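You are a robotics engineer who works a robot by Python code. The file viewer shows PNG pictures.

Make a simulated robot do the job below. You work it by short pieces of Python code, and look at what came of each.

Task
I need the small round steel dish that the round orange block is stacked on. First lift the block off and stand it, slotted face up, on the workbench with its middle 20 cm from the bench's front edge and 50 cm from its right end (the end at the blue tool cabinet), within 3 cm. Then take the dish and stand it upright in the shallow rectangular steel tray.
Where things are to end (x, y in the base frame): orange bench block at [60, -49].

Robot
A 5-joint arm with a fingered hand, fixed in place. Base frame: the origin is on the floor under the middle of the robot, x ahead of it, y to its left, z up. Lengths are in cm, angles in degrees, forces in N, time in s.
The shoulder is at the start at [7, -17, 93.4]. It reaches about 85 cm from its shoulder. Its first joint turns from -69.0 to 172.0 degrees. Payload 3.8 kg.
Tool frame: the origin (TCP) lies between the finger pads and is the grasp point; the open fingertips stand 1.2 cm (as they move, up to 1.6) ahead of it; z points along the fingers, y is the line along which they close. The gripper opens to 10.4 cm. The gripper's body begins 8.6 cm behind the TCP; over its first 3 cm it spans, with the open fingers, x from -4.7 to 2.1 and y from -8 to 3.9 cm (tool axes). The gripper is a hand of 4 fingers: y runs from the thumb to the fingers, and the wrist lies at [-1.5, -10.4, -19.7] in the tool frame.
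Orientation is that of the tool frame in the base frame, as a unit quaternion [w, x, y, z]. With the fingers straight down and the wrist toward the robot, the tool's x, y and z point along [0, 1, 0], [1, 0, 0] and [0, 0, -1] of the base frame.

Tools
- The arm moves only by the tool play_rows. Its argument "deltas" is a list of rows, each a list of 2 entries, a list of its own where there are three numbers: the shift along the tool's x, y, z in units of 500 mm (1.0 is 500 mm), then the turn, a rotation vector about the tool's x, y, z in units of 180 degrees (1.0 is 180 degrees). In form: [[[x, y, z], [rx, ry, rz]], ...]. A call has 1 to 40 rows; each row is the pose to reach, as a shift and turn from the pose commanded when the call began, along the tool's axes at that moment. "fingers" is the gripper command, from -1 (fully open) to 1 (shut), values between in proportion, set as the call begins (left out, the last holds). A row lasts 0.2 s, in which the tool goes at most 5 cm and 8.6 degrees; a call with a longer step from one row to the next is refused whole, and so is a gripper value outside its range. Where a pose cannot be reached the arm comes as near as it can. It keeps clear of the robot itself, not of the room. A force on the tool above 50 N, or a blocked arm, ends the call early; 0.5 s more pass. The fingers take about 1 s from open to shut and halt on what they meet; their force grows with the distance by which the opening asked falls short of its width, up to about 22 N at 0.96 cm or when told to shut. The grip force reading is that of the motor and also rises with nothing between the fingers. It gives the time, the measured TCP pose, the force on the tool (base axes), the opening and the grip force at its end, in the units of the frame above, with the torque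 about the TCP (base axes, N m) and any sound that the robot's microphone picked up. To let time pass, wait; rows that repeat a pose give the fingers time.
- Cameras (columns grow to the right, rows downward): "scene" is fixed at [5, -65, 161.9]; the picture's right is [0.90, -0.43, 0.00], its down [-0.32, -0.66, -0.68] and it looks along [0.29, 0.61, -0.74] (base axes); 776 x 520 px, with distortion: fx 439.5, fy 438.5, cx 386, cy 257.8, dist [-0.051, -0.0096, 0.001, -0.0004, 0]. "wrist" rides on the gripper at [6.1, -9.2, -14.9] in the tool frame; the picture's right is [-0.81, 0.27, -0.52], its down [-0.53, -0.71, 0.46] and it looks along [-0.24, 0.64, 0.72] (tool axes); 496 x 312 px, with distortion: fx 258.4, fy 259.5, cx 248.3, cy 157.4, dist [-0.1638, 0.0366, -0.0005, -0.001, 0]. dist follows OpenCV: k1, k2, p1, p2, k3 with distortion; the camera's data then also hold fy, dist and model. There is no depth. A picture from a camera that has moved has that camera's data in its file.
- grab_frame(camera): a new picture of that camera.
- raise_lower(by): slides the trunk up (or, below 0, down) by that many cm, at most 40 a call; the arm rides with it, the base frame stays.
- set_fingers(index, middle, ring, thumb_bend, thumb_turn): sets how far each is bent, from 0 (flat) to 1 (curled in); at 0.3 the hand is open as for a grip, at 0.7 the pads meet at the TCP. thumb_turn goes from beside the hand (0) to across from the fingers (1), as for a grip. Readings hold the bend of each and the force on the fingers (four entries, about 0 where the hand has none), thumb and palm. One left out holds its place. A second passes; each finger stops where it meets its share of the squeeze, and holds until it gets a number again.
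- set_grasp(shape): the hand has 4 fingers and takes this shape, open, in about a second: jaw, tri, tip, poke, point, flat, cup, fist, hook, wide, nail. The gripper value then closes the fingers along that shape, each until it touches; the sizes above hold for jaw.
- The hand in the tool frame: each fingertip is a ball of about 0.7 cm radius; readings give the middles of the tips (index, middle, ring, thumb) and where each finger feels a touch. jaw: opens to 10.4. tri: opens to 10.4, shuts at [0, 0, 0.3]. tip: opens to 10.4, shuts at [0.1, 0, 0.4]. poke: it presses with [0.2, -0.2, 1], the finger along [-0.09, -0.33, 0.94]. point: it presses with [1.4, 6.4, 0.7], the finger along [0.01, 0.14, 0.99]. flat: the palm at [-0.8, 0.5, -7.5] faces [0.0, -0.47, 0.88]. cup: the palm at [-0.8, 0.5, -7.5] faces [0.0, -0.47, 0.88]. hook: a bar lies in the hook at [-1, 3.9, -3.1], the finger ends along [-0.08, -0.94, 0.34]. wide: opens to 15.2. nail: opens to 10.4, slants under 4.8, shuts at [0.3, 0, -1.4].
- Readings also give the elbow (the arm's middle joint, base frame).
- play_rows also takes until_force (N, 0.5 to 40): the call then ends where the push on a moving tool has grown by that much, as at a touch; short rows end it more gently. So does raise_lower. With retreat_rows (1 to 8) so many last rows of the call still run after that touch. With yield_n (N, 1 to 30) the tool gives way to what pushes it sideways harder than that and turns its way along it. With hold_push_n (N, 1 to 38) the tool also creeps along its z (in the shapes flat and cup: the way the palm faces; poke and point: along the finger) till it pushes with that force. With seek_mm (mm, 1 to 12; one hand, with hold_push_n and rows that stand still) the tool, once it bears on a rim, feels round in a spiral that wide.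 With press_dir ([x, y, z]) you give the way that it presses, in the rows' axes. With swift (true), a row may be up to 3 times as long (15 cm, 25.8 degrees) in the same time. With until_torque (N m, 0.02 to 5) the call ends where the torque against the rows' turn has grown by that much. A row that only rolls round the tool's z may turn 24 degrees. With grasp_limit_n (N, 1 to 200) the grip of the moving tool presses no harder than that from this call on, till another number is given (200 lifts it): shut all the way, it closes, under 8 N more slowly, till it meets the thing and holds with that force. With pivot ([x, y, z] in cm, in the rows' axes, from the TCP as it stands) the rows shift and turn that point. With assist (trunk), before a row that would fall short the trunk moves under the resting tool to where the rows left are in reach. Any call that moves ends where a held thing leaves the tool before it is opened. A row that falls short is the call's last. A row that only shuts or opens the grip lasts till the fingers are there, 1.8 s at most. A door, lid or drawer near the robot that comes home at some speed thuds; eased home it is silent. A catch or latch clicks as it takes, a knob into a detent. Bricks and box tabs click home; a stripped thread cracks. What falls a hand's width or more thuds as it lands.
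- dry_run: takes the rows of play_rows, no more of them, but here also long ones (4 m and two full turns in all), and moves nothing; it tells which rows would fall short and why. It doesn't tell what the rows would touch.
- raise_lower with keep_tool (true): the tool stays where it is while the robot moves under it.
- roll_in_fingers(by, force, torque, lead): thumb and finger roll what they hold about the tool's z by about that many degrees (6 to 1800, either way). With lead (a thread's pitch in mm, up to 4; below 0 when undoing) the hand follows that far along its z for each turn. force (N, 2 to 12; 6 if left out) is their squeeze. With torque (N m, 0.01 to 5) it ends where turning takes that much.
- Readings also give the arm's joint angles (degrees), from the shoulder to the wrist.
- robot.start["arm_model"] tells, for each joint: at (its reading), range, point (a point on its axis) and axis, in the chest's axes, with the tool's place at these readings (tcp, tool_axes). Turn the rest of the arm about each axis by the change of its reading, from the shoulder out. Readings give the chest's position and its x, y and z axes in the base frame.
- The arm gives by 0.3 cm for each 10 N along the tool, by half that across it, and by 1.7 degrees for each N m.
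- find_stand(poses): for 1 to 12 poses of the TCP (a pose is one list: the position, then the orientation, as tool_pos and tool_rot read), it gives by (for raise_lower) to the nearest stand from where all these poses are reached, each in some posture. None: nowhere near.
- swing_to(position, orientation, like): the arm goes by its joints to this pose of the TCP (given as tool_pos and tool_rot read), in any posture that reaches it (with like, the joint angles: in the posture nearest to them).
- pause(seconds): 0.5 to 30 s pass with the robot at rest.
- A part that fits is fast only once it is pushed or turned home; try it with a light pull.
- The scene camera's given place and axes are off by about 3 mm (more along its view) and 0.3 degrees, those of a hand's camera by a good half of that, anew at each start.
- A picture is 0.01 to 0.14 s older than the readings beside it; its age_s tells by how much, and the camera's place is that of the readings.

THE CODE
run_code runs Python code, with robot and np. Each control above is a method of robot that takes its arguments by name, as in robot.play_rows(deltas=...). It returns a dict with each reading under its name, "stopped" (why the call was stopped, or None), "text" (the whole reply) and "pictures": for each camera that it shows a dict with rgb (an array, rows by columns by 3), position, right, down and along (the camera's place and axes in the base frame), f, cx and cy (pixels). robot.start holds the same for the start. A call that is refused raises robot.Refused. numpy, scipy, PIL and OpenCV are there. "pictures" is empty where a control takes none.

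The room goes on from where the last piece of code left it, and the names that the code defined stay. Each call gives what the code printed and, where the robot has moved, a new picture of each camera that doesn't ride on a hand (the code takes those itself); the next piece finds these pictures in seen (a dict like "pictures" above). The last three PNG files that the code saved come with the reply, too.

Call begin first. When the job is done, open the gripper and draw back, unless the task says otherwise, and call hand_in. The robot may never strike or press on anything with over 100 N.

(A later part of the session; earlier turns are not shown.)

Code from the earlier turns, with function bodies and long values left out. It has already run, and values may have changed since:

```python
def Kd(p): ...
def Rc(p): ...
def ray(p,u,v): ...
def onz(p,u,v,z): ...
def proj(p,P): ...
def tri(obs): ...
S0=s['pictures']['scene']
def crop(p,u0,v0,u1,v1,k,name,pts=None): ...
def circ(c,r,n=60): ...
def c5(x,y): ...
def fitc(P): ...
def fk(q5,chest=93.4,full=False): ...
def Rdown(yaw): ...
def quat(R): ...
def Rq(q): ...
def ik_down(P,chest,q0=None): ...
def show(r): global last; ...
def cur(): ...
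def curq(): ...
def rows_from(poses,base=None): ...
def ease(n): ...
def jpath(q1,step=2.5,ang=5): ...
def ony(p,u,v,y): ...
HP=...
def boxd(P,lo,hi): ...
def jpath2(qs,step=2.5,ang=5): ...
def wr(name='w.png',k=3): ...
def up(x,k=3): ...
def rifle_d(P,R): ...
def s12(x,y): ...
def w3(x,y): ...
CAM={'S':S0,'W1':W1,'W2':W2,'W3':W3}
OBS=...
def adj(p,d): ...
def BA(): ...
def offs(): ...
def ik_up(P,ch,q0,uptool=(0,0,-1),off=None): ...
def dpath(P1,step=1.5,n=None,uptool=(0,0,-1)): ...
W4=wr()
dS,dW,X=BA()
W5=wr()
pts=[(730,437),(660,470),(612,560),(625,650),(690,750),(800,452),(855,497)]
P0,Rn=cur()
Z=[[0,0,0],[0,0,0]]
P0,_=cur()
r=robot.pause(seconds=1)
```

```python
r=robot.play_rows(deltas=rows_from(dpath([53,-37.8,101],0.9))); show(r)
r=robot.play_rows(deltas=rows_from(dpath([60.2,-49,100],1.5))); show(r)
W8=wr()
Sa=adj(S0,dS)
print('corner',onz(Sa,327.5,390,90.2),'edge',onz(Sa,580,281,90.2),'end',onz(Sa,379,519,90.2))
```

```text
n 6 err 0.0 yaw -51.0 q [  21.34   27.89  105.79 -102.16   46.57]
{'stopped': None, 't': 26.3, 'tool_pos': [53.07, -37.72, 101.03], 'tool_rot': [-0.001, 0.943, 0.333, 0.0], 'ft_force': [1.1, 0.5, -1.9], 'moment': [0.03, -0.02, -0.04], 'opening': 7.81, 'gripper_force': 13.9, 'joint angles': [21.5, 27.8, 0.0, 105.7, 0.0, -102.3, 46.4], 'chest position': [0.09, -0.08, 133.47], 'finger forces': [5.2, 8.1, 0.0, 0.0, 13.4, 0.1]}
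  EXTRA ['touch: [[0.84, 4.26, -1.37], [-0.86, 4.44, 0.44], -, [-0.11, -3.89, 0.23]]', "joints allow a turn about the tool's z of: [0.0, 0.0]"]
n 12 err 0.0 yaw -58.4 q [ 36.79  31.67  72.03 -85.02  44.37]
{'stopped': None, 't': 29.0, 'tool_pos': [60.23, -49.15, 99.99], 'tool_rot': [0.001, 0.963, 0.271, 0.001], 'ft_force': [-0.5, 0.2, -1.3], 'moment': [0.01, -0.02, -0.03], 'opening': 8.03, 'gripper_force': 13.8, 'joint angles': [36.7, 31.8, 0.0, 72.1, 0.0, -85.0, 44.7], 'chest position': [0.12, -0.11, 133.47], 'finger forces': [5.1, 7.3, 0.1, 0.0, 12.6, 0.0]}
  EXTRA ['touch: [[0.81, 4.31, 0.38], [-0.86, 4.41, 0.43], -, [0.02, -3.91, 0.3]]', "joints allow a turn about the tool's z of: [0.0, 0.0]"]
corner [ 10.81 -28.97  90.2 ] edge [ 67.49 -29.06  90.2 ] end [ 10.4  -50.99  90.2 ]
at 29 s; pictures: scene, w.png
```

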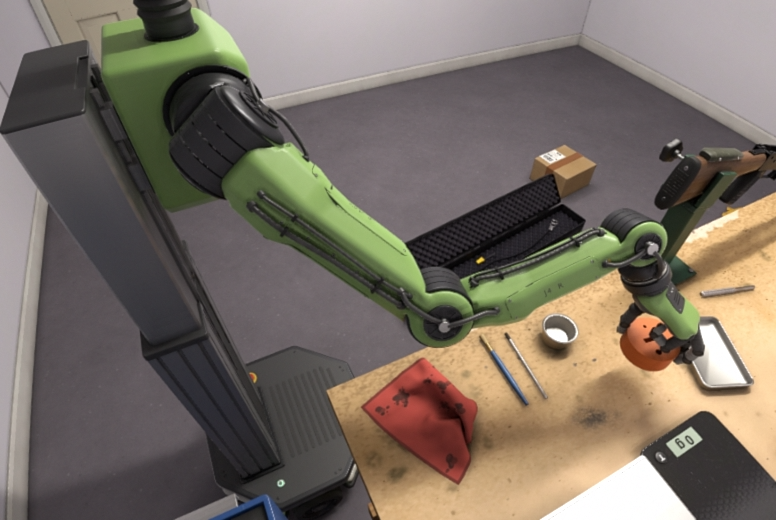

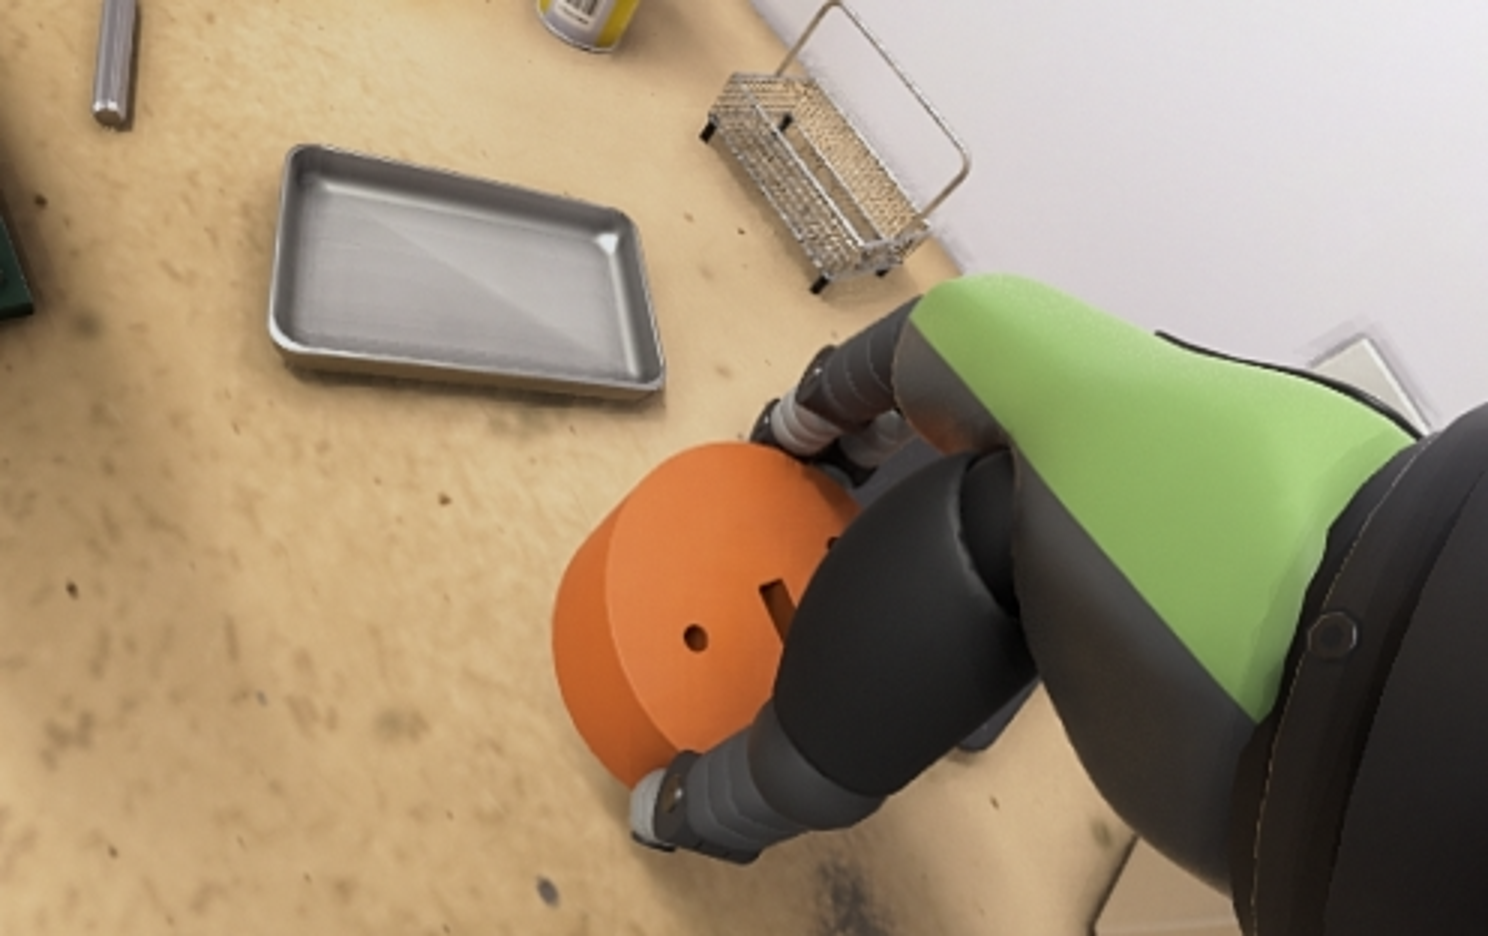

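```python
S1=seen['scene']
r=robot.play_rows(deltas=rows_from(dpath([60.2,-48.9,93.4],1.0))); show(r)
r=robot.play_rows(deltas=rows_from(dpath([60.2,-48.9,91.3],n=16)),until_force=3); show(r)
r=robot.pause(seconds=0.6); show(r)
W9=wr()
crop(S1,525,295,595,365,12,'b.png')
```

```text
n 9 err 0.0 yaw -55.2 q [ 32.99  29.92  65.48 -73.93  44.21]
{'stopped': None, 't': 31.0, 'tool_pos': [60.18, -48.9, 93.31], 'tool_rot': [-0.003, 0.954, 0.298, -0.002], 'ft_force': [-0.4, 1.3, -1.5], 'moment': [0.02, -0.01, 0.0], 'opening': 7.99, 'gripper_force': 13.8, 'joint angles': [33.2, 29.8, 0.0, 65.4, 0.0, -74.4, 44.1], 'chest position': [0.1, -0.1, 133.47], 'finger forces': [4.8, 8.4, 0.1, 0.1, 13.2, 0.0]}
  EXTRA ['touch: [[0.83, 4.29, 0.41], [-0.79, 4.36, 0.47], -, [-0.1, -3.92, 0.33]]', "joints allow a turn about the tool's z of: [0.0, 0.0]"]
n 16 err 0.0 yaw -53.8 q [ 32.21  29.26  62.97 -70.11  43.49]
{'stopped': "stopped in row 12: the force on the tool changed by as much as was asked; the commanded pose now lies on the row's line, as far along as the tool got", 't': 33.9, 'tool_pos': [60.26, -48.75, 92.15], 'tool_rot': [-0.001, 0.952, 0.306, 0.0], 'ft_force': [-0.2, 0.7, -0.8], 'moment': [0.0, 0.01, 0.01], 'opening': 7.81, 'gripper_force': 14.2, 'joint angles': [32.5, 29.5, 0.0, 63.8, 0.0, -71.6, 43.8], 'chest position': [0.09, -0.08, 133.47], 'finger forces': [5.1, 8.4, 0.0, 0.1, 13.6, 0.0]}
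  EXTRA ['touch: [[0.84, 4.22, -1.33], [-0.92, 4.37, 0.37], -, [-0.06, -3.96, 0.28]]', "joints allow a turn about the tool's z of: [0.0, 0.0]", "stopped in row 12: the force on the tool changed by as much as was asked; the commanded pose now lies on the row's line, as far along as the tool got"]
{'stopped': None, 't': 34.5, 'tool_pos': [60.11, -48.88, 92.09], 'tool_rot': [0.003, 0.951, 0.309, 0.001], 'ft_force': [-0.3, -0.1, 0.2], 'moment': [0.05, 0.04, -0.01], 'opening': 7.81, 'gripper_force': 13.7, 'joint angles': [31.9, 29.6, 0.0, 64.7, 0.0, -71.3, 43.8], 'chest position': [0.06, -0.08, 133.47], 'finger forces': [5.1, 8.4, 0.0, 0.0, 13.7, 0.1]}
  EXTRA ['mean force: [-0.11, 0.14, -0.74]', 'touch: [[0.75, 4.31, -1.29], [-0.91, 4.44, 0.42], -, [0.09, -3.93, 0.32]]']
at 35 s; pictures: scene, w.png, b.png
```

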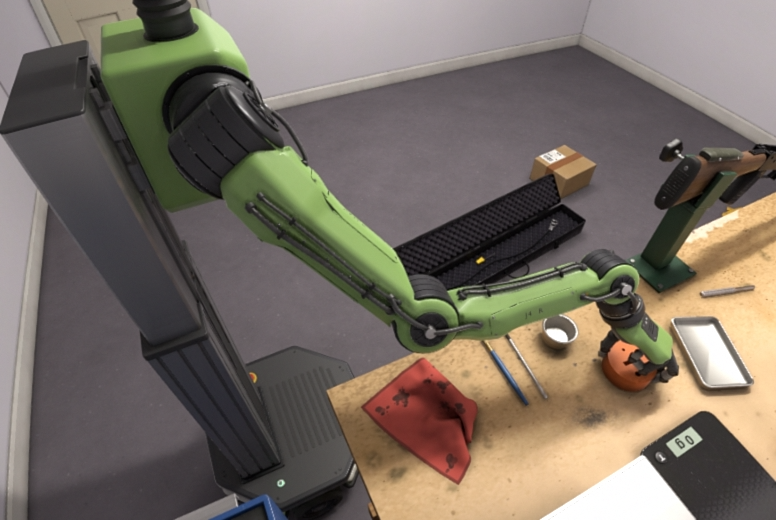

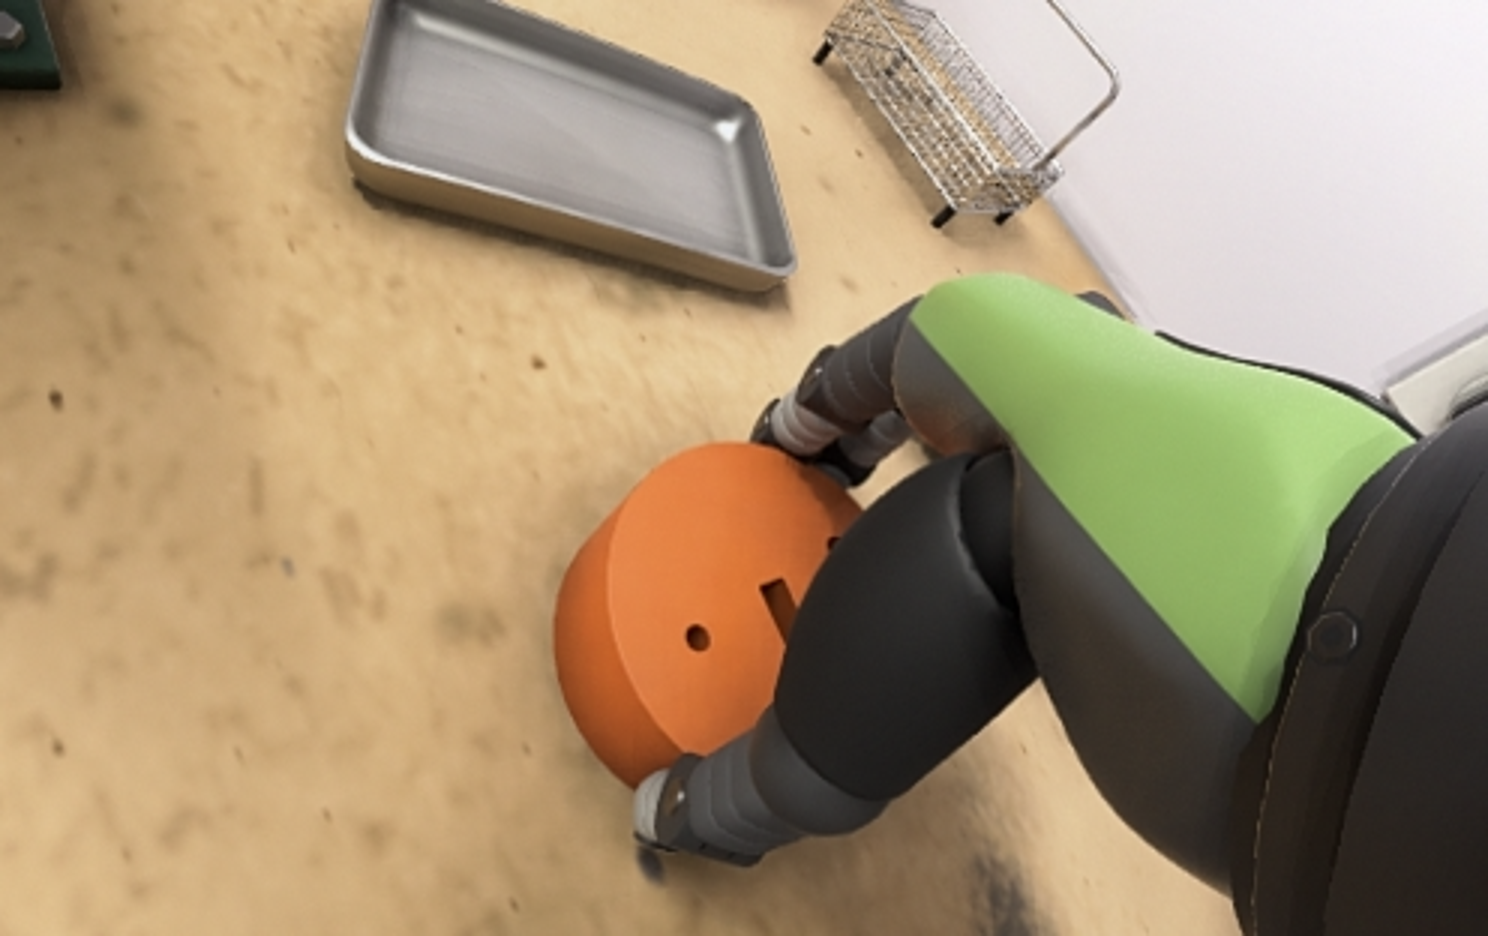

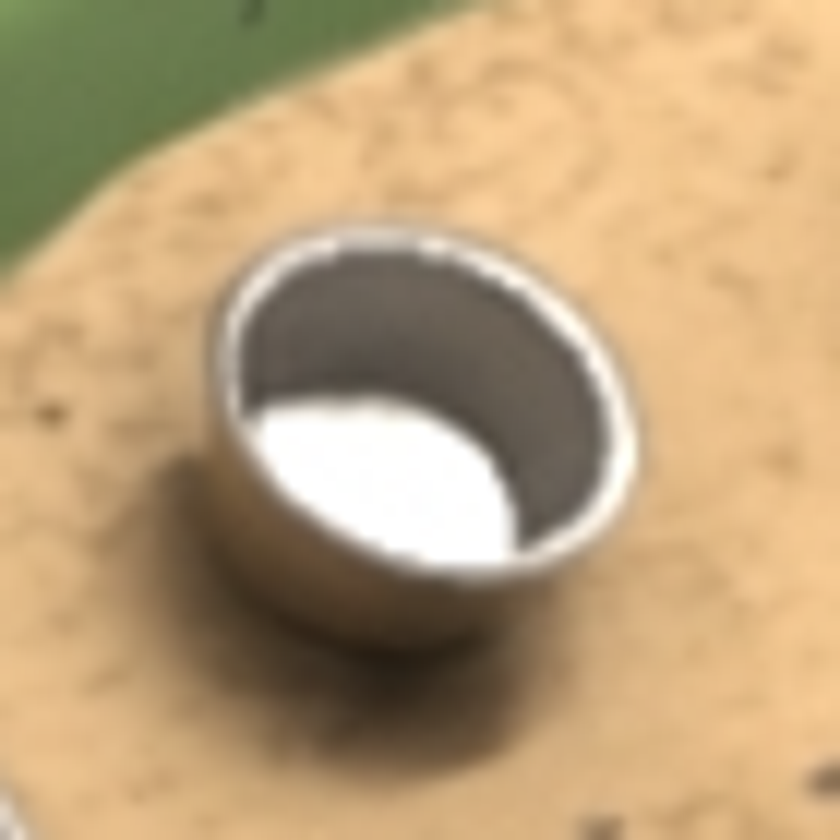

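```python
r=robot.play_rows(deltas=[Z]*6,fingers=-1); show(r); print(r['fingertips'])
P0,_=cur()
r=robot.play_rows(deltas=rows_from(dpath(P0+[0,0,11],1.2))); show(r)
W10=wr()
```

```text
{'stopped': None, 't': 40.7, 'tool_pos': [60.11, -48.91, 92.07], 'tool_rot': [0.003, 0.951, 0.309, 0.001], 'ft_force': [-0.5, 0.9, -0.7], 'moment': [-0.02, 0.0, 0.02], 'opening': 9.64, 'gripper_force': 0.2, 'joint angles': [32.0, 29.6, 0.0, 64.6, 0.0, -71.2, 43.8], 'chest position': [0.07, -0.07, 133.47], 'finger forces': [0.1, 0.0, 0.1, 0.1, 0.0, 0.1]}
  EXTRA ['mean force: [0.04, -0.11, -0.1]', "joints allow a turn about the tool's z of: [0.0, 0.0]"]
[[0.79, 5.88, 0.32], [-0.89, 5.91, 0.29], [-2.49, -0.73, -5.65], [0.01, -5.98, 0.1]]
n 12 err 0.0 yaw -59.2 q [ 38.84  32.32  75.17 -90.08  43.97]
{'stopped': None, 't': 43.7, 'tool_pos': [60.1, -48.71, 103.2], 'tool_rot': [-0.002, 0.964, 0.266, -0.002], 'ft_force': [0.3, -0.1, -0.3], 'moment': [0.01, -0.02, 0.0], 'opening': 9.64, 'gripper_force': 0.1, 'joint angles': [39.0, 32.3, 0.0, 74.9, 0.0, -90.4, 43.8], 'chest position': [0.06, -0.07, 133.47], 'finger forces': [0.0, 0.0, 0.0, 0.1, 0.0, 0.0]}
  EXTRA ["joints allow a turn about the tool's z of: [0.0, 0.0]"]
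at 44 s; pictures: scene, w.png
```

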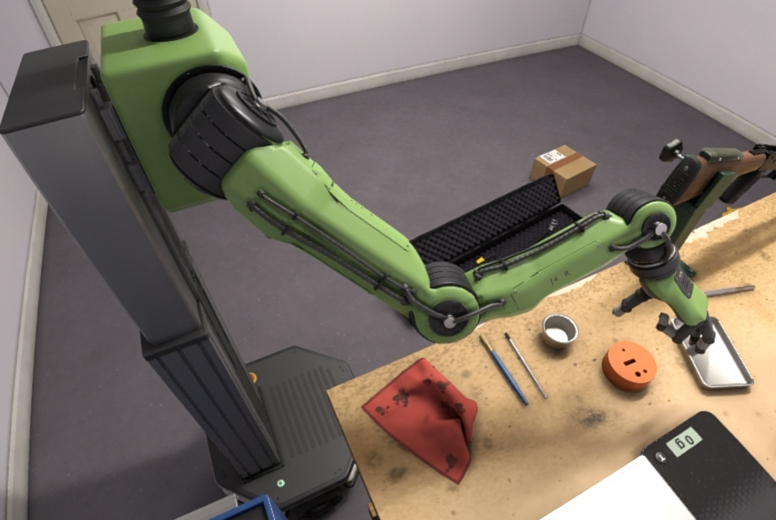

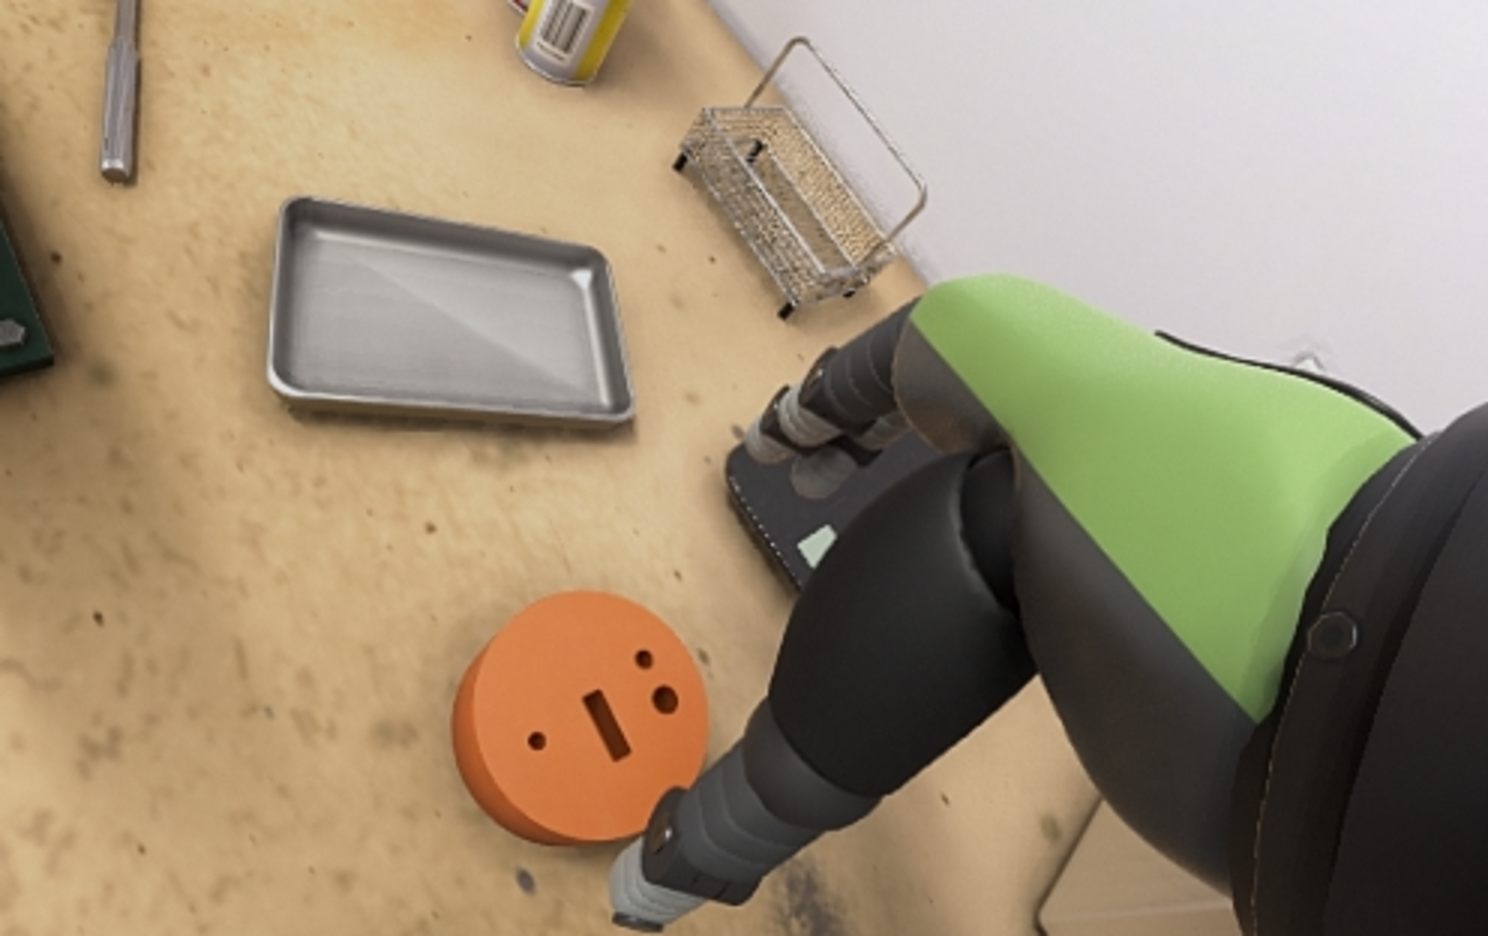

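```python
S2=seen['scene']
CAM.update(W8=W8,W9=W9,W10=W10)
OBS['b1'].update(W8=w3(546,890),W10=w3(525,880))
OBS['b2'].update(W8=w3(444,499),W9=w3(537,363),W10=w3(430,527))
OBS['b3'].update(W8=w3(71,589),W9=w3(56,400),W10=w3(98,618))
OBS['b4'].update(W8=w3(40,201),W10=w3(56,258))
OBS['b6']=dict(W8=w3(741,231),W9=w3(859,153),W10=w3(712,259))
dS,dW,X=BA()
ZB=90.2
pts=[(585,590),(510,615),(470,700),(490,780),(585,840),(708,715),(680,635)]
print('block',fitc(np.array([onz(adj(W10,dW),*w3(*a),93.5) for a in pts]))[:2])
# tray outer rim edges
edges={'W10':dict(near=[(300,398),(610,420)],far=[(320,197),(580,243)],left=[(268,360),(278,215)],right=[(633,400),(613,268)]),
 'W8':dict(near=[(300,352),(640,392)],far=[(330,146),(600,206)],left=[(268,310),(284,165)],right=[(663,370),(638,230)]),
 'W9':dict(near=[(375,163),(765,274)],far=[(520,7),(730,92)],left=[(347,125),(368,10)],right=[(796,255),(760,125)]),
 'W2':dict(near=[(180,256),(460,255)],far=[(170,94),(420,112)],left=[(152,230),(139,110)],right=[(484,235),(447,130)])}
eu=np.array([np.cos(np.radians(-25)),np.sin(np.radians(-25))]);ev=np.array([-eu[1],eu[0]])
for z in (91.7,92.0,92.3):
  for c,e in edges.items():
    p_=adj(CAM[c],dW)
    print(z,c,{k:np.array([onz(p_,*w3(*a),z)[:2]@(eu if k in('near','far') else ev) for a in v]) for k,v in e.items()})
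def s12b(x,y): return 525+up(x,12),295+up(y,12)
rim=[(370,218),(260,262),(212,360),(250,470),(350,548),(470,582),(590,548),(643,440),(600,320),(490,243)]
print('dish rim',fitc(np.array([onz(adj(S0,dS),*s12b(*a),ZB+3.6) for a in rim])))
```

```text
dS [ 0.   -0.09  0.61  0.05 -0.15  0.02] dW [-0.08 -0.23 -0.15  0.09 -0.06 -0.13] bench 90.43892036825285 rms 0.8369483334435817
block (array([ 60.25, -48.97]), np.float64(4.275345065131779))
91.7 W10 {'near': array([87.65, 87.79]), 'far': array([97.78, 97.95]), 'left': array([-8.64, -8.54]), 'right': array([-23.59, -23.82])}
91.7 W8 {'near': array([87.78, 87.72]), 'far': array([97.9, 97.9]), 'left': array([-8.51, -8.47]), 'right': array([-23.5 , -23.67])}
91.7 W9 {'near': array([87.94, 87.97]), 'far': array([98.44, 98.36]), 'left': array([-8.75, -8.58]), 'right': array([-24.01, -23.87])}
91.7 W2 {'near': array([87.76, 87.59]), 'far': array([97.8 , 97.88]), 'left': array([-8.68, -8.69]), 'right': array([-23.76, -23.73])}
92.0 W10 {'near': array([87.46, 87.61]), 'far': array([97.48, 97.64]), 'left': array([-8.63, -8.54]), 'right': array([-23.41, -23.65])}
92.0 W8 {'near': array([87.57, 87.51]), 'far': array([97.56, 97.56]), 'left': array([-8.51, -8.47]), 'right': array([-23.31, -23.47])}
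92.0 W9 {'near': array([87.59, 87.63]), 'far': array([97.89, 97.81]), 'left': array([-8.75, -8.58]), 'right': array([-23.71, -23.58])}
92.0 W2 {'near': array([87.5 , 87.34]), 'far': array([97.44, 97.52]), 'left': array([-8.67, -8.68]), 'right': array([-23.6 , -23.57])}
92.3 W10 {'near': array([87.27, 87.42]), 'far': array([97.18, 97.34]), 'left': array([-8.63, -8.53]), 'right': array([-23.24, -23.47])}
92.3 W8 {'near': array([87.36, 87.29]), 'far': array([97.22, 97.22]), 'left': array([-8.51, -8.47]), 'right': array([-23.12, -23.28])}
92.3 W9 {'near': array([87.25, 87.28]), 'far': array([97.34, 97.27]), 'left': array([-8.75, -8.59]), 'right': array([-23.42, -23.29])}
92.3 W2 {'near': array([87.25, 87.08]), 'far': array([97.08, 97.16]), 'left': array([-8.66, -8.66]), 'right': array([-23.43, -23.4 ])}
dish rim (array([ 53.34, -37.79]), np.float64(3.304444896170631), array([ 0.03, -0.09, -0.03,  0.06,  0.01,  0.03, -0.05, -0.07,  0.07,  0.03]))
at 44 s; pictures: none, as the robot has not moved
```

```python
def U(a,b):
    a,b=np.radians([a,b]); return np.array([-np.sin(a)*np.cos(b),np.sin(b),-np.cos(a)*np.cos(b)])
TC=92.4*eu-16.05*ev; print(TC)
def info(P,ch,u,q0):
    q,e,R=ik_up(np.array(P,float),ch,np.array(q0,float),u)
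    _,_,pts=fk(q,ch,True)
    return q,round(e,2),'yaw y',round(np.degrees(np.arctan2(R[1,1],R[0,1])),1),'elbow',pts[2],'wrist',pts[3]
for a,b in [(42,0),(46,0),(50,0),(54,0),(44,3),(48,3)]:
    for ch in (105,110,115):
        print(a,b,ch,*info([*TC,93.0],ch,U(a,b),[80,28,20,-50,-50]))
print()
for ch in (120,125,130,133.4,140):
    print(ch,*info([53.3,-37.8,93],ch,U(48,0),[20,28,100,-70,-20]))
```

```text
[ 76.96 -53.6 ]
42 0 105 [ 88.6   26.08   9.81 -44.51 -55.53] 0.5 yaw y 15.1 elbow [ 37.66 -31.88 107.23] wrist [ 63.24 -44.38 108.52]
42 0 110 [ 83.59  25.82   9.76 -40.04 -52.84] 0.47 yaw y 13.9 elbow [ 37.8  -31.74 109.55] wrist [ 63.45 -44.12 108.57]
42 0 115 [ 78.5   25.45   9.82 -35.34 -50.24] 0.79 yaw y 13.1 elbow [ 37.73 -31.54 111.81] wrist [ 63.28 -43.76 108.57]
46 0 105 [ 82.5   25.85  20.44 -47.44 -55.9 ] 0.0 yaw y 15.8 elbow [ 37.78 -31.76 103.96] wrist [ 63.33 -43.79 107.79]
46 0 110 [ 77.69  25.63  19.93 -42.66 -53.46] 0.0 yaw y 15.0 elbow [ 37.64 -31.64 106.38] wrist [ 63.47 -43.6  107.79]
46 0 115 [ 77.66  25.29   9.91 -32.46 -53.55] 0.16 yaw y 15.4 elbow [ 37.72 -31.46 111.35] wrist [ 63.25 -43.61 107.77]
50 0 105 [ 76.21  25.88  31.1  -49.73 -56.23] 0.0 yaw y 16.6 elbow [ 37.47 -31.77 100.61] wrist [ 62.9  -43.03 106.83]
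50 0 110 [ 71.56  25.67  30.2  -44.69 -54.01] 0.0 yaw y 16.2 elbow [ 37.07 -31.66 103.14] wrist [ 62.99 -42.92 106.83]
50 0 115 [ 69.4   25.26  24.44 -36.94 -53.12] 0.0 yaw y 16.4 elbow [ 36.88 -31.44 106.98] wrist [ 62.95 -42.98 106.83]
54 0 105 [ 71.85  26.01  37.75 -49.63 -57.47] 0.0 yaw y 17.9 elbow [ 37.02 -31.84  98.33] wrist [ 62.38 -42.47 105.81]
54 0 110 [ 67.32  25.82  36.52 -44.35 -55.41] 0.0 yaw y 17.8 elbow [ 36.44 -31.74 100.96] wrist [ 62.41 -42.42 105.81]
54 0 115 [ 64.64  25.38  31.72 -37.07 -54.37] 0.0 yaw y 18.1 elbow [ 36.09 -31.51 104.55] wrist [ 62.35 -42.51 105.81]
44 3 105 [ 81.12  26.04  22.93 -47.86 -51.01] 0.0 yaw y 13.0 elbow [ 37.7  -31.86 103.23] wrist [ 63.18 -43.83 107.67]
44 3 110 [ 76.28  25.83  22.46 -43.1  -48.57] 0.0 yaw y 12.3 elbow [ 37.49 -31.74 105.64] wrist [ 63.31 -43.65 107.67]
44 3 115 [ 77.48  25.47  10.02 -31.65 -49.27] 0.04 yaw y 12.9 elbow [ 37.67 -31.55 111.26] wrist [ 63.16 -43.78 107.66]
48 3 105 [ 75.61  26.08  32.1  -49.47 -51.84] 0.0 yaw y 14.3 elbow [ 37.37 -31.88 100.3 ] wrist [ 62.76 -43.12 106.75]
48 3 110 [ 70.94  25.88  31.21 -44.43 -49.61] 0.0 yaw y 13.9 elbow [ 36.94 -31.77 102.84] wrist [ 62.83 -43.02 106.75]
48 3 115 [ 68.62  25.46  25.74 -36.84 -48.66] 0.0 yaw y 14.1 elbow [ 36.73 -31.55 106.6 ] wrist [ 62.79 -43.08 106.75]

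120 [ 11.99  29.74 120.77 -82.19 -26.49] 0.0 yaw y 17.3 elbow [ 16.12 -33.8   91.79] wrist [ 39.27 -27.86 107.32]
125 [  5.89  29.38 116.57 -71.08 -26.27] 0.0 yaw y 20.6 elbow [ 13.08 -33.61  95.89] wrist [ 38.72 -28.69 107.32]
130 [  1.48  28.23 110.79 -59.81 -27.51] 0.0 yaw y 24.0 elbow [ 10.83 -33.01 100.19] wrist [ 38.21 -29.56 107.32]
133.4 [ -0.46  26.99 105.97 -52.3  -29.06] 0.0 yaw y 26.0 elbow [  9.82 -32.36 103.14] wrist [ 37.92 -30.11 107.32]
140 [ -1.84  23.85  94.54 -38.28 -32.97] 0.0 yaw y 29.2 elbow [  9.07 -30.68 108.88] wrist [ 37.53 -30.97 107.32]
at 44 s; pictures: none, as the robot has not moved
```

```python
UT=U(48,0)
q1,e,R1=ik_up(np.array([53.3,-37.8,101.]),133.47,np.array([0,27,106,-52,-29.]),UT,offs()); print(q1,e)
path=jpath2([q1],2,4); print(len(path))
for P,R in path[::3]+path[-1:]: print(P,round((P+HP@R.T)[:,2].min(),1),round(rifle_d(P,R),1))
print('cabinet',onz(S0,268,497,90),onz(S0,268,497,100),onz(S0,236,493,100))
d=robot.dry_run(deltas=rows_from(path)); print(d['text'])
```

```text
[  5.49  29.32 116.11 -70.05 -26.31] 8.171397958282259e-07
29
[ 60.07 -48.57 103.15] 102.0 15.2
[ 59.75 -47.96 102.64] 101.2 16.3
[ 59.27 -47.11 102.03] 100.2 16.3
[ 58.64 -46.06 101.43] 99.2 13.9
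[ 57.88 -44.84 100.91] 98.4 12.0
[ 57.   -43.46 100.56] 97.8 11.3
[ 56.07 -42.01 100.42] 97.6 12.4
[ 55.13 -40.54 100.48] 97.7 14.1
[ 54.25 -39.19 100.71] 98.0 14.4
[ 53.53 -38.09 100.99] 98.4 14.8
[ 53.34 -37.81 101.08] 98.6 14.8
cabinet [ -3.5  -41.76  90.  ] [ -2.32 -44.99 100.  ] [ -6.   -42.78 100.  ]
every row is in reach
fingertips at the last pose, as now bent (base frame): [[58.8, -35.5, 100.2], [59.2, -36.6, 101.4], [51.8, -35.8, 106.6], [47.8, -40.1, 100.9]]
at 46 s; pictures: scene
```

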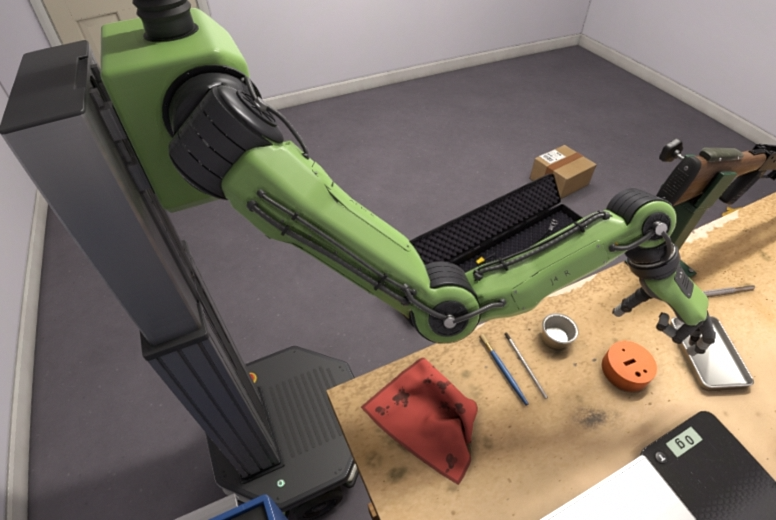

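```python
r=robot.play_rows(deltas=rows_from(path)); show(r)
W11=wr('w.png')
r=robot.play_rows(deltas=[Z]*6,fingers=-0.15); show(r); print(r['fingertips'],r['bend'])
r=robot.play_rows(deltas=[Z]*6,fingers=-0.6); show(r); print(r['fingertips'],r['bend'])
```

```text
{'stopped': None, 't': 53.9, 'tool_pos': [53.42, -37.92, 100.88], 'tool_rot': [0.337, 0.519, 0.751, -0.229], 'ft_force': [-0.7, 0.3, -0.6], 'moment': [-0.03, -0.03, -0.01], 'opening': 9.64, 'gripper_force': 0.0, 'joint angles': [5.6, 29.4, 0.0, 115.7, 0.0, -69.5, -26.2], 'chest position': [0.06, -0.06, 133.47], 'finger forces': [0.0, 0.2, 0.0, 0.0, 0.0, 0.0]}
  EXTRA ["joints allow a turn about the tool's z of: [0.0, 0.0]"]
{'stopped': None, 't': 56.6, 'tool_pos': [53.41, -37.93, 100.87], 'tool_rot': [0.338, 0.519, 0.751, -0.23], 'ft_force': [-1.0, 0.2, -0.2], 'moment': [-0.03, -0.01, 0.01], 'opening': 5.96, 'gripper_force': 0.1, 'joint angles': [5.6, 29.4, 0.0, 115.7, 0.0, -69.6, -26.2], 'chest position': [0.06, -0.07, 133.47], 'finger forces': [0.1, 0.0, 0.0, 0.1, 0.0, 0.0]}
  EXTRA ['mean force: [-0.11, 0.17, 0.02]', "joints allow a turn about the tool's z of: [0.0, 0.0]"]
[[0.86, 3.67, 0.39], [-0.88, 3.7, 0.42], [-2.52, -0.69, -5.52], [0.01, -3.75, 0.36]] [0.47, 0.47, 0.95, 0.47, 1.0]
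{'stopped': None, 't': 58.4, 'tool_pos': [53.41, -37.93, 100.87], 'tool_rot': [0.338, 0.519, 0.751, -0.23], 'ft_force': [-0.2, -1.1, 0.4], 'moment': [0.0, -0.01, -0.05], 'opening': 8.37, 'gripper_force': 0.1, 'joint angles': [5.6, 29.4, 0.0, 115.7, 0.0, -69.6, -26.2], 'chest position': [0.06, -0.07, 133.47], 'finger forces': [0.1, 0.0, 0.1, 0.0, 0.1, 0.0]}
  EXTRA ['mean force: [0.07, -0.08, 0.08]', "joints allow a turn about the tool's z of: [0.0, 0.0]"]
[[0.89, 5.0, 0.45], [-0.93, 4.84, 0.38], [-2.52, -0.69, -5.52], [-0.08, -5.04, 0.27]] [0.38, 0.38, 0.95, 0.38, 0.99]
at 58 s; pictures: scene, w.png
```

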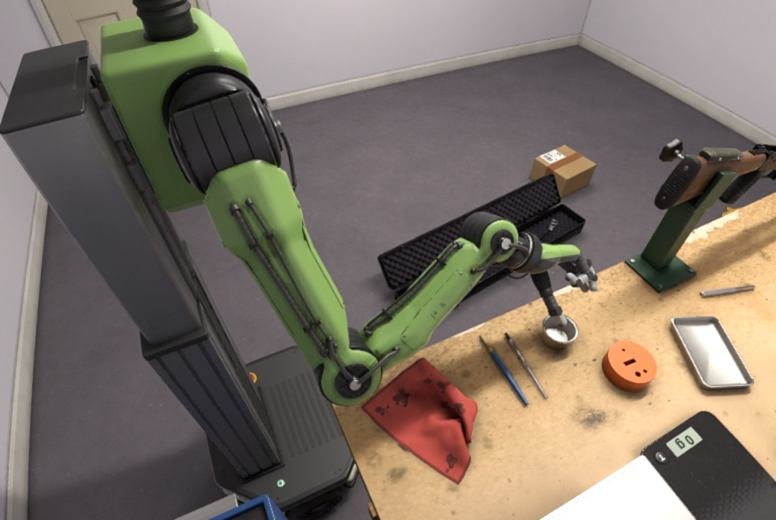

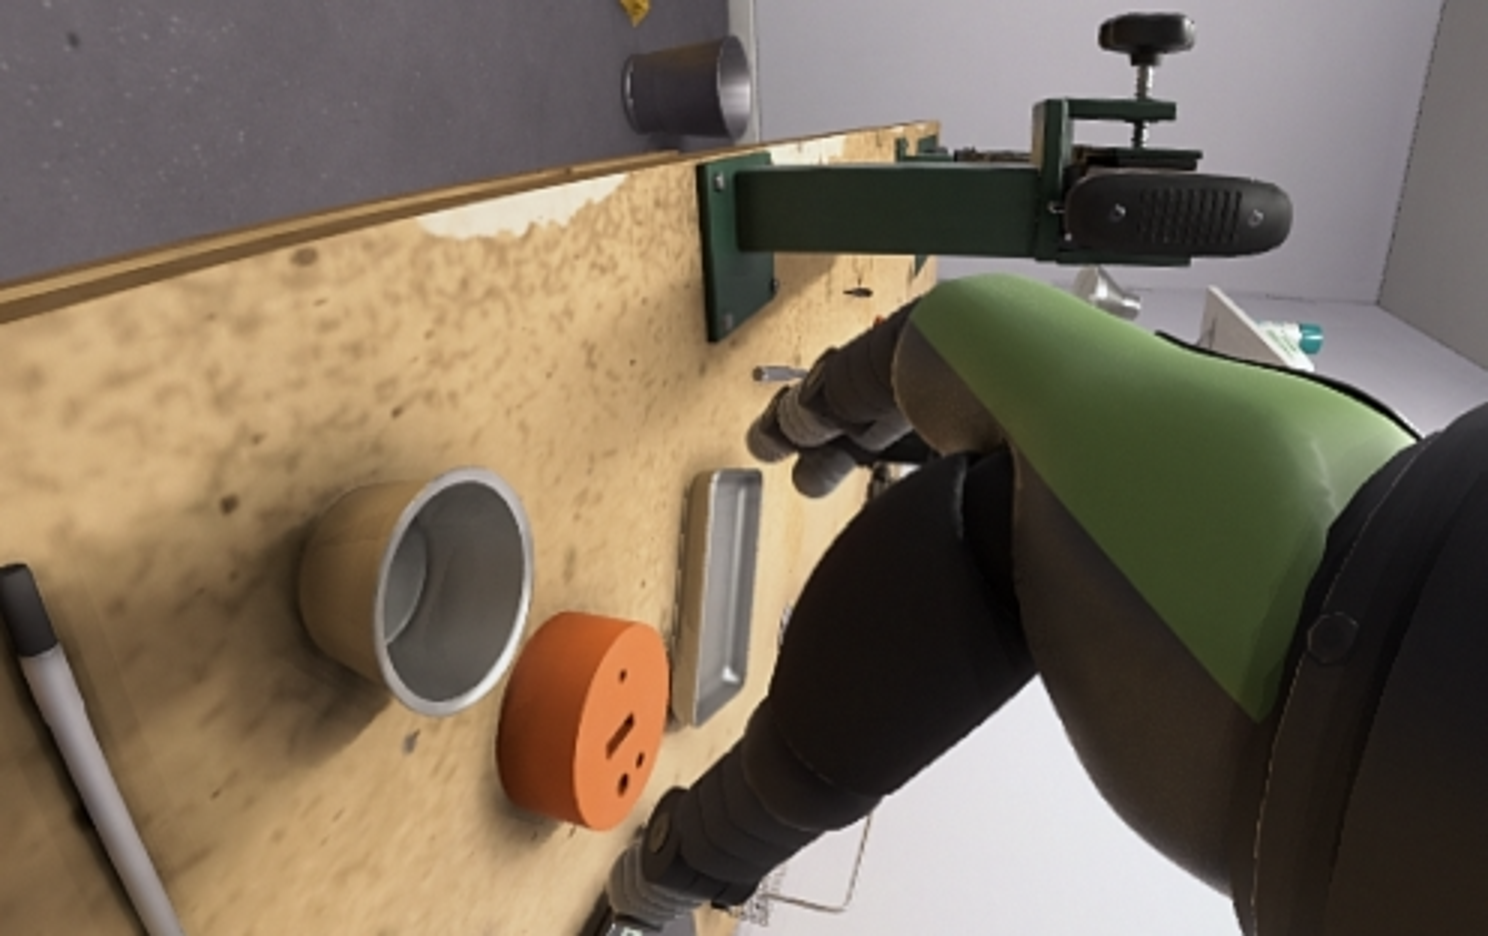

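```python
CAM['W11']=W11
OBS['b5']['W11']=w3(228,503);OBS['b1']['W11']=w3(410,742);OBS['b3']['W11']=w3(632,361);OBS['bolt']['W11']=w3(729,320)
OBS['r1']['W11']=w3(1256,217);OBS['r2']['W11']=w3(1118,212)
dS,dW,X=BA()
rimw=[(470,467),(425,490),(388,550),(374,615),(388,680),(437,716),(490,690),(524,630),(534,565),(515,495)]
for z in (93.6,93.8,94.0,94.2):
    print(z,fitc(np.array([onz(adj(W11,dW),*w3(*a),z) for a in rimw]))[:2],fitc(np.array([onz(W11,*w3(*a),z) for a in rimw]))[:2],fitc(np.array([onz(adj(S0,dS),*s12b(*a),z) for a in rim]))[:2])
```

```text
dS [-0.11  0.1  -0.4  -0.57 -0.48 -0.24] dW [-0.07  0.13  0.82  0.27 -0.08 -0.57] bench 89.18715128174821 rms 3.764604491428535
93.6 (array([ 53.32, -38.08]), np.float64(3.2139121528976324)) (array([ 53.  , -37.89]), np.float64(3.289306782021718)) (array([ 52.5 , -38.66]), np.float64(3.304615310148407))
93.8 (array([ 53.11, -37.91]), np.float64(3.162091165155176)) (array([ 52.79, -37.72]), np.float64(3.237506675218731)) (array([ 52.36, -38.74]), np.float64(3.294970286656078))
94.0 (array([ 52.9 , -37.74]), np.float64(3.1102701774113877)) (array([ 52.57, -37.55]), np.float64(3.185706568415461)) (array([ 52.22, -38.82]), np.float64(3.2853252631629366))
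94.2 (array([ 52.68, -37.57]), np.float64(3.058449189667872)) (array([ 52.36, -37.38]), np.float64(3.1339064616116046)) (array([ 52.08, -38.9 ]), np.float64(3.275680239671057))
at 58 s; pictures: none, as the robot has not moved
```

```python
w11={n:o.pop('W11') for n,o in OBS.items() if 'W11' in o}
dS,dW,X=BA()
for n,uv in w11.items(): print(n,X[n],(proj(adj(W11,dW),X[n])[0]+.5)*3,(np.array(uv)+.5)*3)
for n,o in OBS.items(): print(n,{c:proj(adj(CAM[c],dS if c=='S' else dW),X[n])[0]-uv for c,uv in o.items()})
```

```text
dS [ 0.   -0.09  0.61  0.05 -0.15  0.02] dW [-0.08 -0.23 -0.15  0.09 -0.06 -0.13] bench 90.43892036825285 rms 0.8369483334435817
b1 [ 56.75 -44.71  90.44] [501.   688.48] [410.5 742.5]
b3 [ 70.86 -37.32  90.44] [643.09 369.94] [632.5 361.5]
b5 [ 50.04 -34.04  90.44] [256.83 509.82] [228.5 503.5]
bolt [ 81.1  -37.98  91.51] [735.65 328.69] [729.5 320.5]
r1 [ 78.41 -31.3  117.83] [1259.55  230.17] [1256.5  217.5]
r2 [ 76.85 -31.21 111.52] [1124.32  225.08] [1118.5  212.5]
h1 {'S': array([-0.1 , -0.17]), 'W2': array([-0.28,  0.06]), 'W3': array([1.38, 0.22]), 'W4': array([-1.01, -0.41])}
h2 {'S': array([-0.08, -0.09]), 'W2': array([-0.5 , -0.06]), 'W3': array([1.38, 0.11]), 'W4': array([-0.88, -0.12])}
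h3 {'S': array([-0.05,  0.25]), 'W2': array([-0.89, -0.06]), 'W3': array([0.78, 0.16])}
b1 {'S': array([ 0.18, -0.34]), 'W2': array([-0.79, -0.34]), 'W8': array([1.12, 0.45]), 'W10': array([-0.41, -0.07])}
b2 {'S': array([ 0.13, -0.17]), 'W2': array([-0.75, -0.34]), 'W3': array([0.73, 0.09]), 'W4': array([-0.75,  0.32]), 'W8': array([0.98, 0.21]), 'W9': array([-0.5 ,  0.08]), 'W10': array([ 0.14, -0.23])}
b3 {'S': array([-0.08,  0.23]), 'W2': array([-0.6 , -0.49]), 'W3': array([0.95, 0.11]), 'W4': array([-0.24,  0.32]), 'W8': array([1.59, 0.32]), 'W9': array([-1.5 ,  0.01]), 'W10': array([ 0.19, -0.62])}
b4 {'S': array([-0.03,  0.36]), 'W3': array([ 0.19, -0.08]), 'W4': array([-0.48,  0.74]), 'W8': array([0.35, 0.12]), 'W10': array([-0.45, -0.59])}
b5 {'S': array([ 0.18, -0.18]), 'W3': array([0.85, 0.51]), 'W4': array([-0.71, -0.53])}
bolt {'S': array([ 0. , -0.2]), 'W3': array([ 0.37, -0.27]), 'W4': array([-0.38,  0.29])}
r1 {'S': array([ 0.01, -0.03]), 'W1': array([-0.  ,  0.02])}
r2 {'S': array([-0.16,  0.3 ]), 'W1': array([ 0.06, -0.24])}
b6 {'W8': array([0.49, 0.07]), 'W9': array([-0.46,  0.09]), 'W10': array([-0.06, -0.13])}
at 58 s; pictures: none, as the robot has not moved
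```

```python
def tcp_for(mid):
    q,ch=curq(); _,_,R=ik_up(np.array(mid,float),ch,q,UT,offs()); return np.array(mid)-0.4*R[:,2]
r=robot.play_rows(deltas=rows_from(dpath(tcp_for([53.1,-37.9,96.0]),0.8,uptool=UT)),fingers=-0.85); show(r); print(r['fingertips'])
W12=wr('w.png')
P0,Rn=cur()
tips=P0+np.array(r['fingertips'])@Rn.T
crop(W12,100,100,330,312,5,'b.png',[((255,0,0),tips),((255,0,0),circ([53.1,-37.9,93.75],3.24)),((0,0,255),proj and circ([53.1,-37.9,90.15],2.4))])
print((proj(W12,tips)-[100,100]+.5)*5,(proj(adj(W12,dW),tips)-[100,100]+.5)*5)
```

```text
n 8 err 0.0 yaw 24.0 q [  1.13  28.21 111.29 -60.09 -27.38]
{'stopped': None, 't': 61.2, 'tool_pos': [53.0, -37.64, 96.42], 'tool_rot': [0.34, 0.497, 0.767, -0.22], 'ft_force': [-1.2, -0.3, -0.1], 'moment': [-0.01, 0.0, 0.03], 'opening': 9.51, 'gripper_force': 0.1, 'joint angles': [1.0, 28.3, 0.0, 111.6, 0.0, -60.2, -27.2], 'chest position': [0.04, -0.08, 133.47], 'finger forces': [0.0, 0.0, 0.0, 0.0, 0.0, 0.1]}
  EXTRA ["joints allow a turn about the tool's z of: [0.0, 0.0]"]
[[0.93, 5.48, 0.35], [-0.88, 5.56, 0.41], [-2.52, -0.69, -5.52], [0.07, -5.59, 0.26]]
[[ 764.71  250.77]
 [ 848.5   305.78]
 [1137.83  546.56]
 [ 582.53  932.38]] [[ 770.62  266.79]
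 [ 853.61  321.27]
 [1141.    566.71]
 [ 590.56  946.06]]
at 61 s; pictures: scene, w.png, b.png
```

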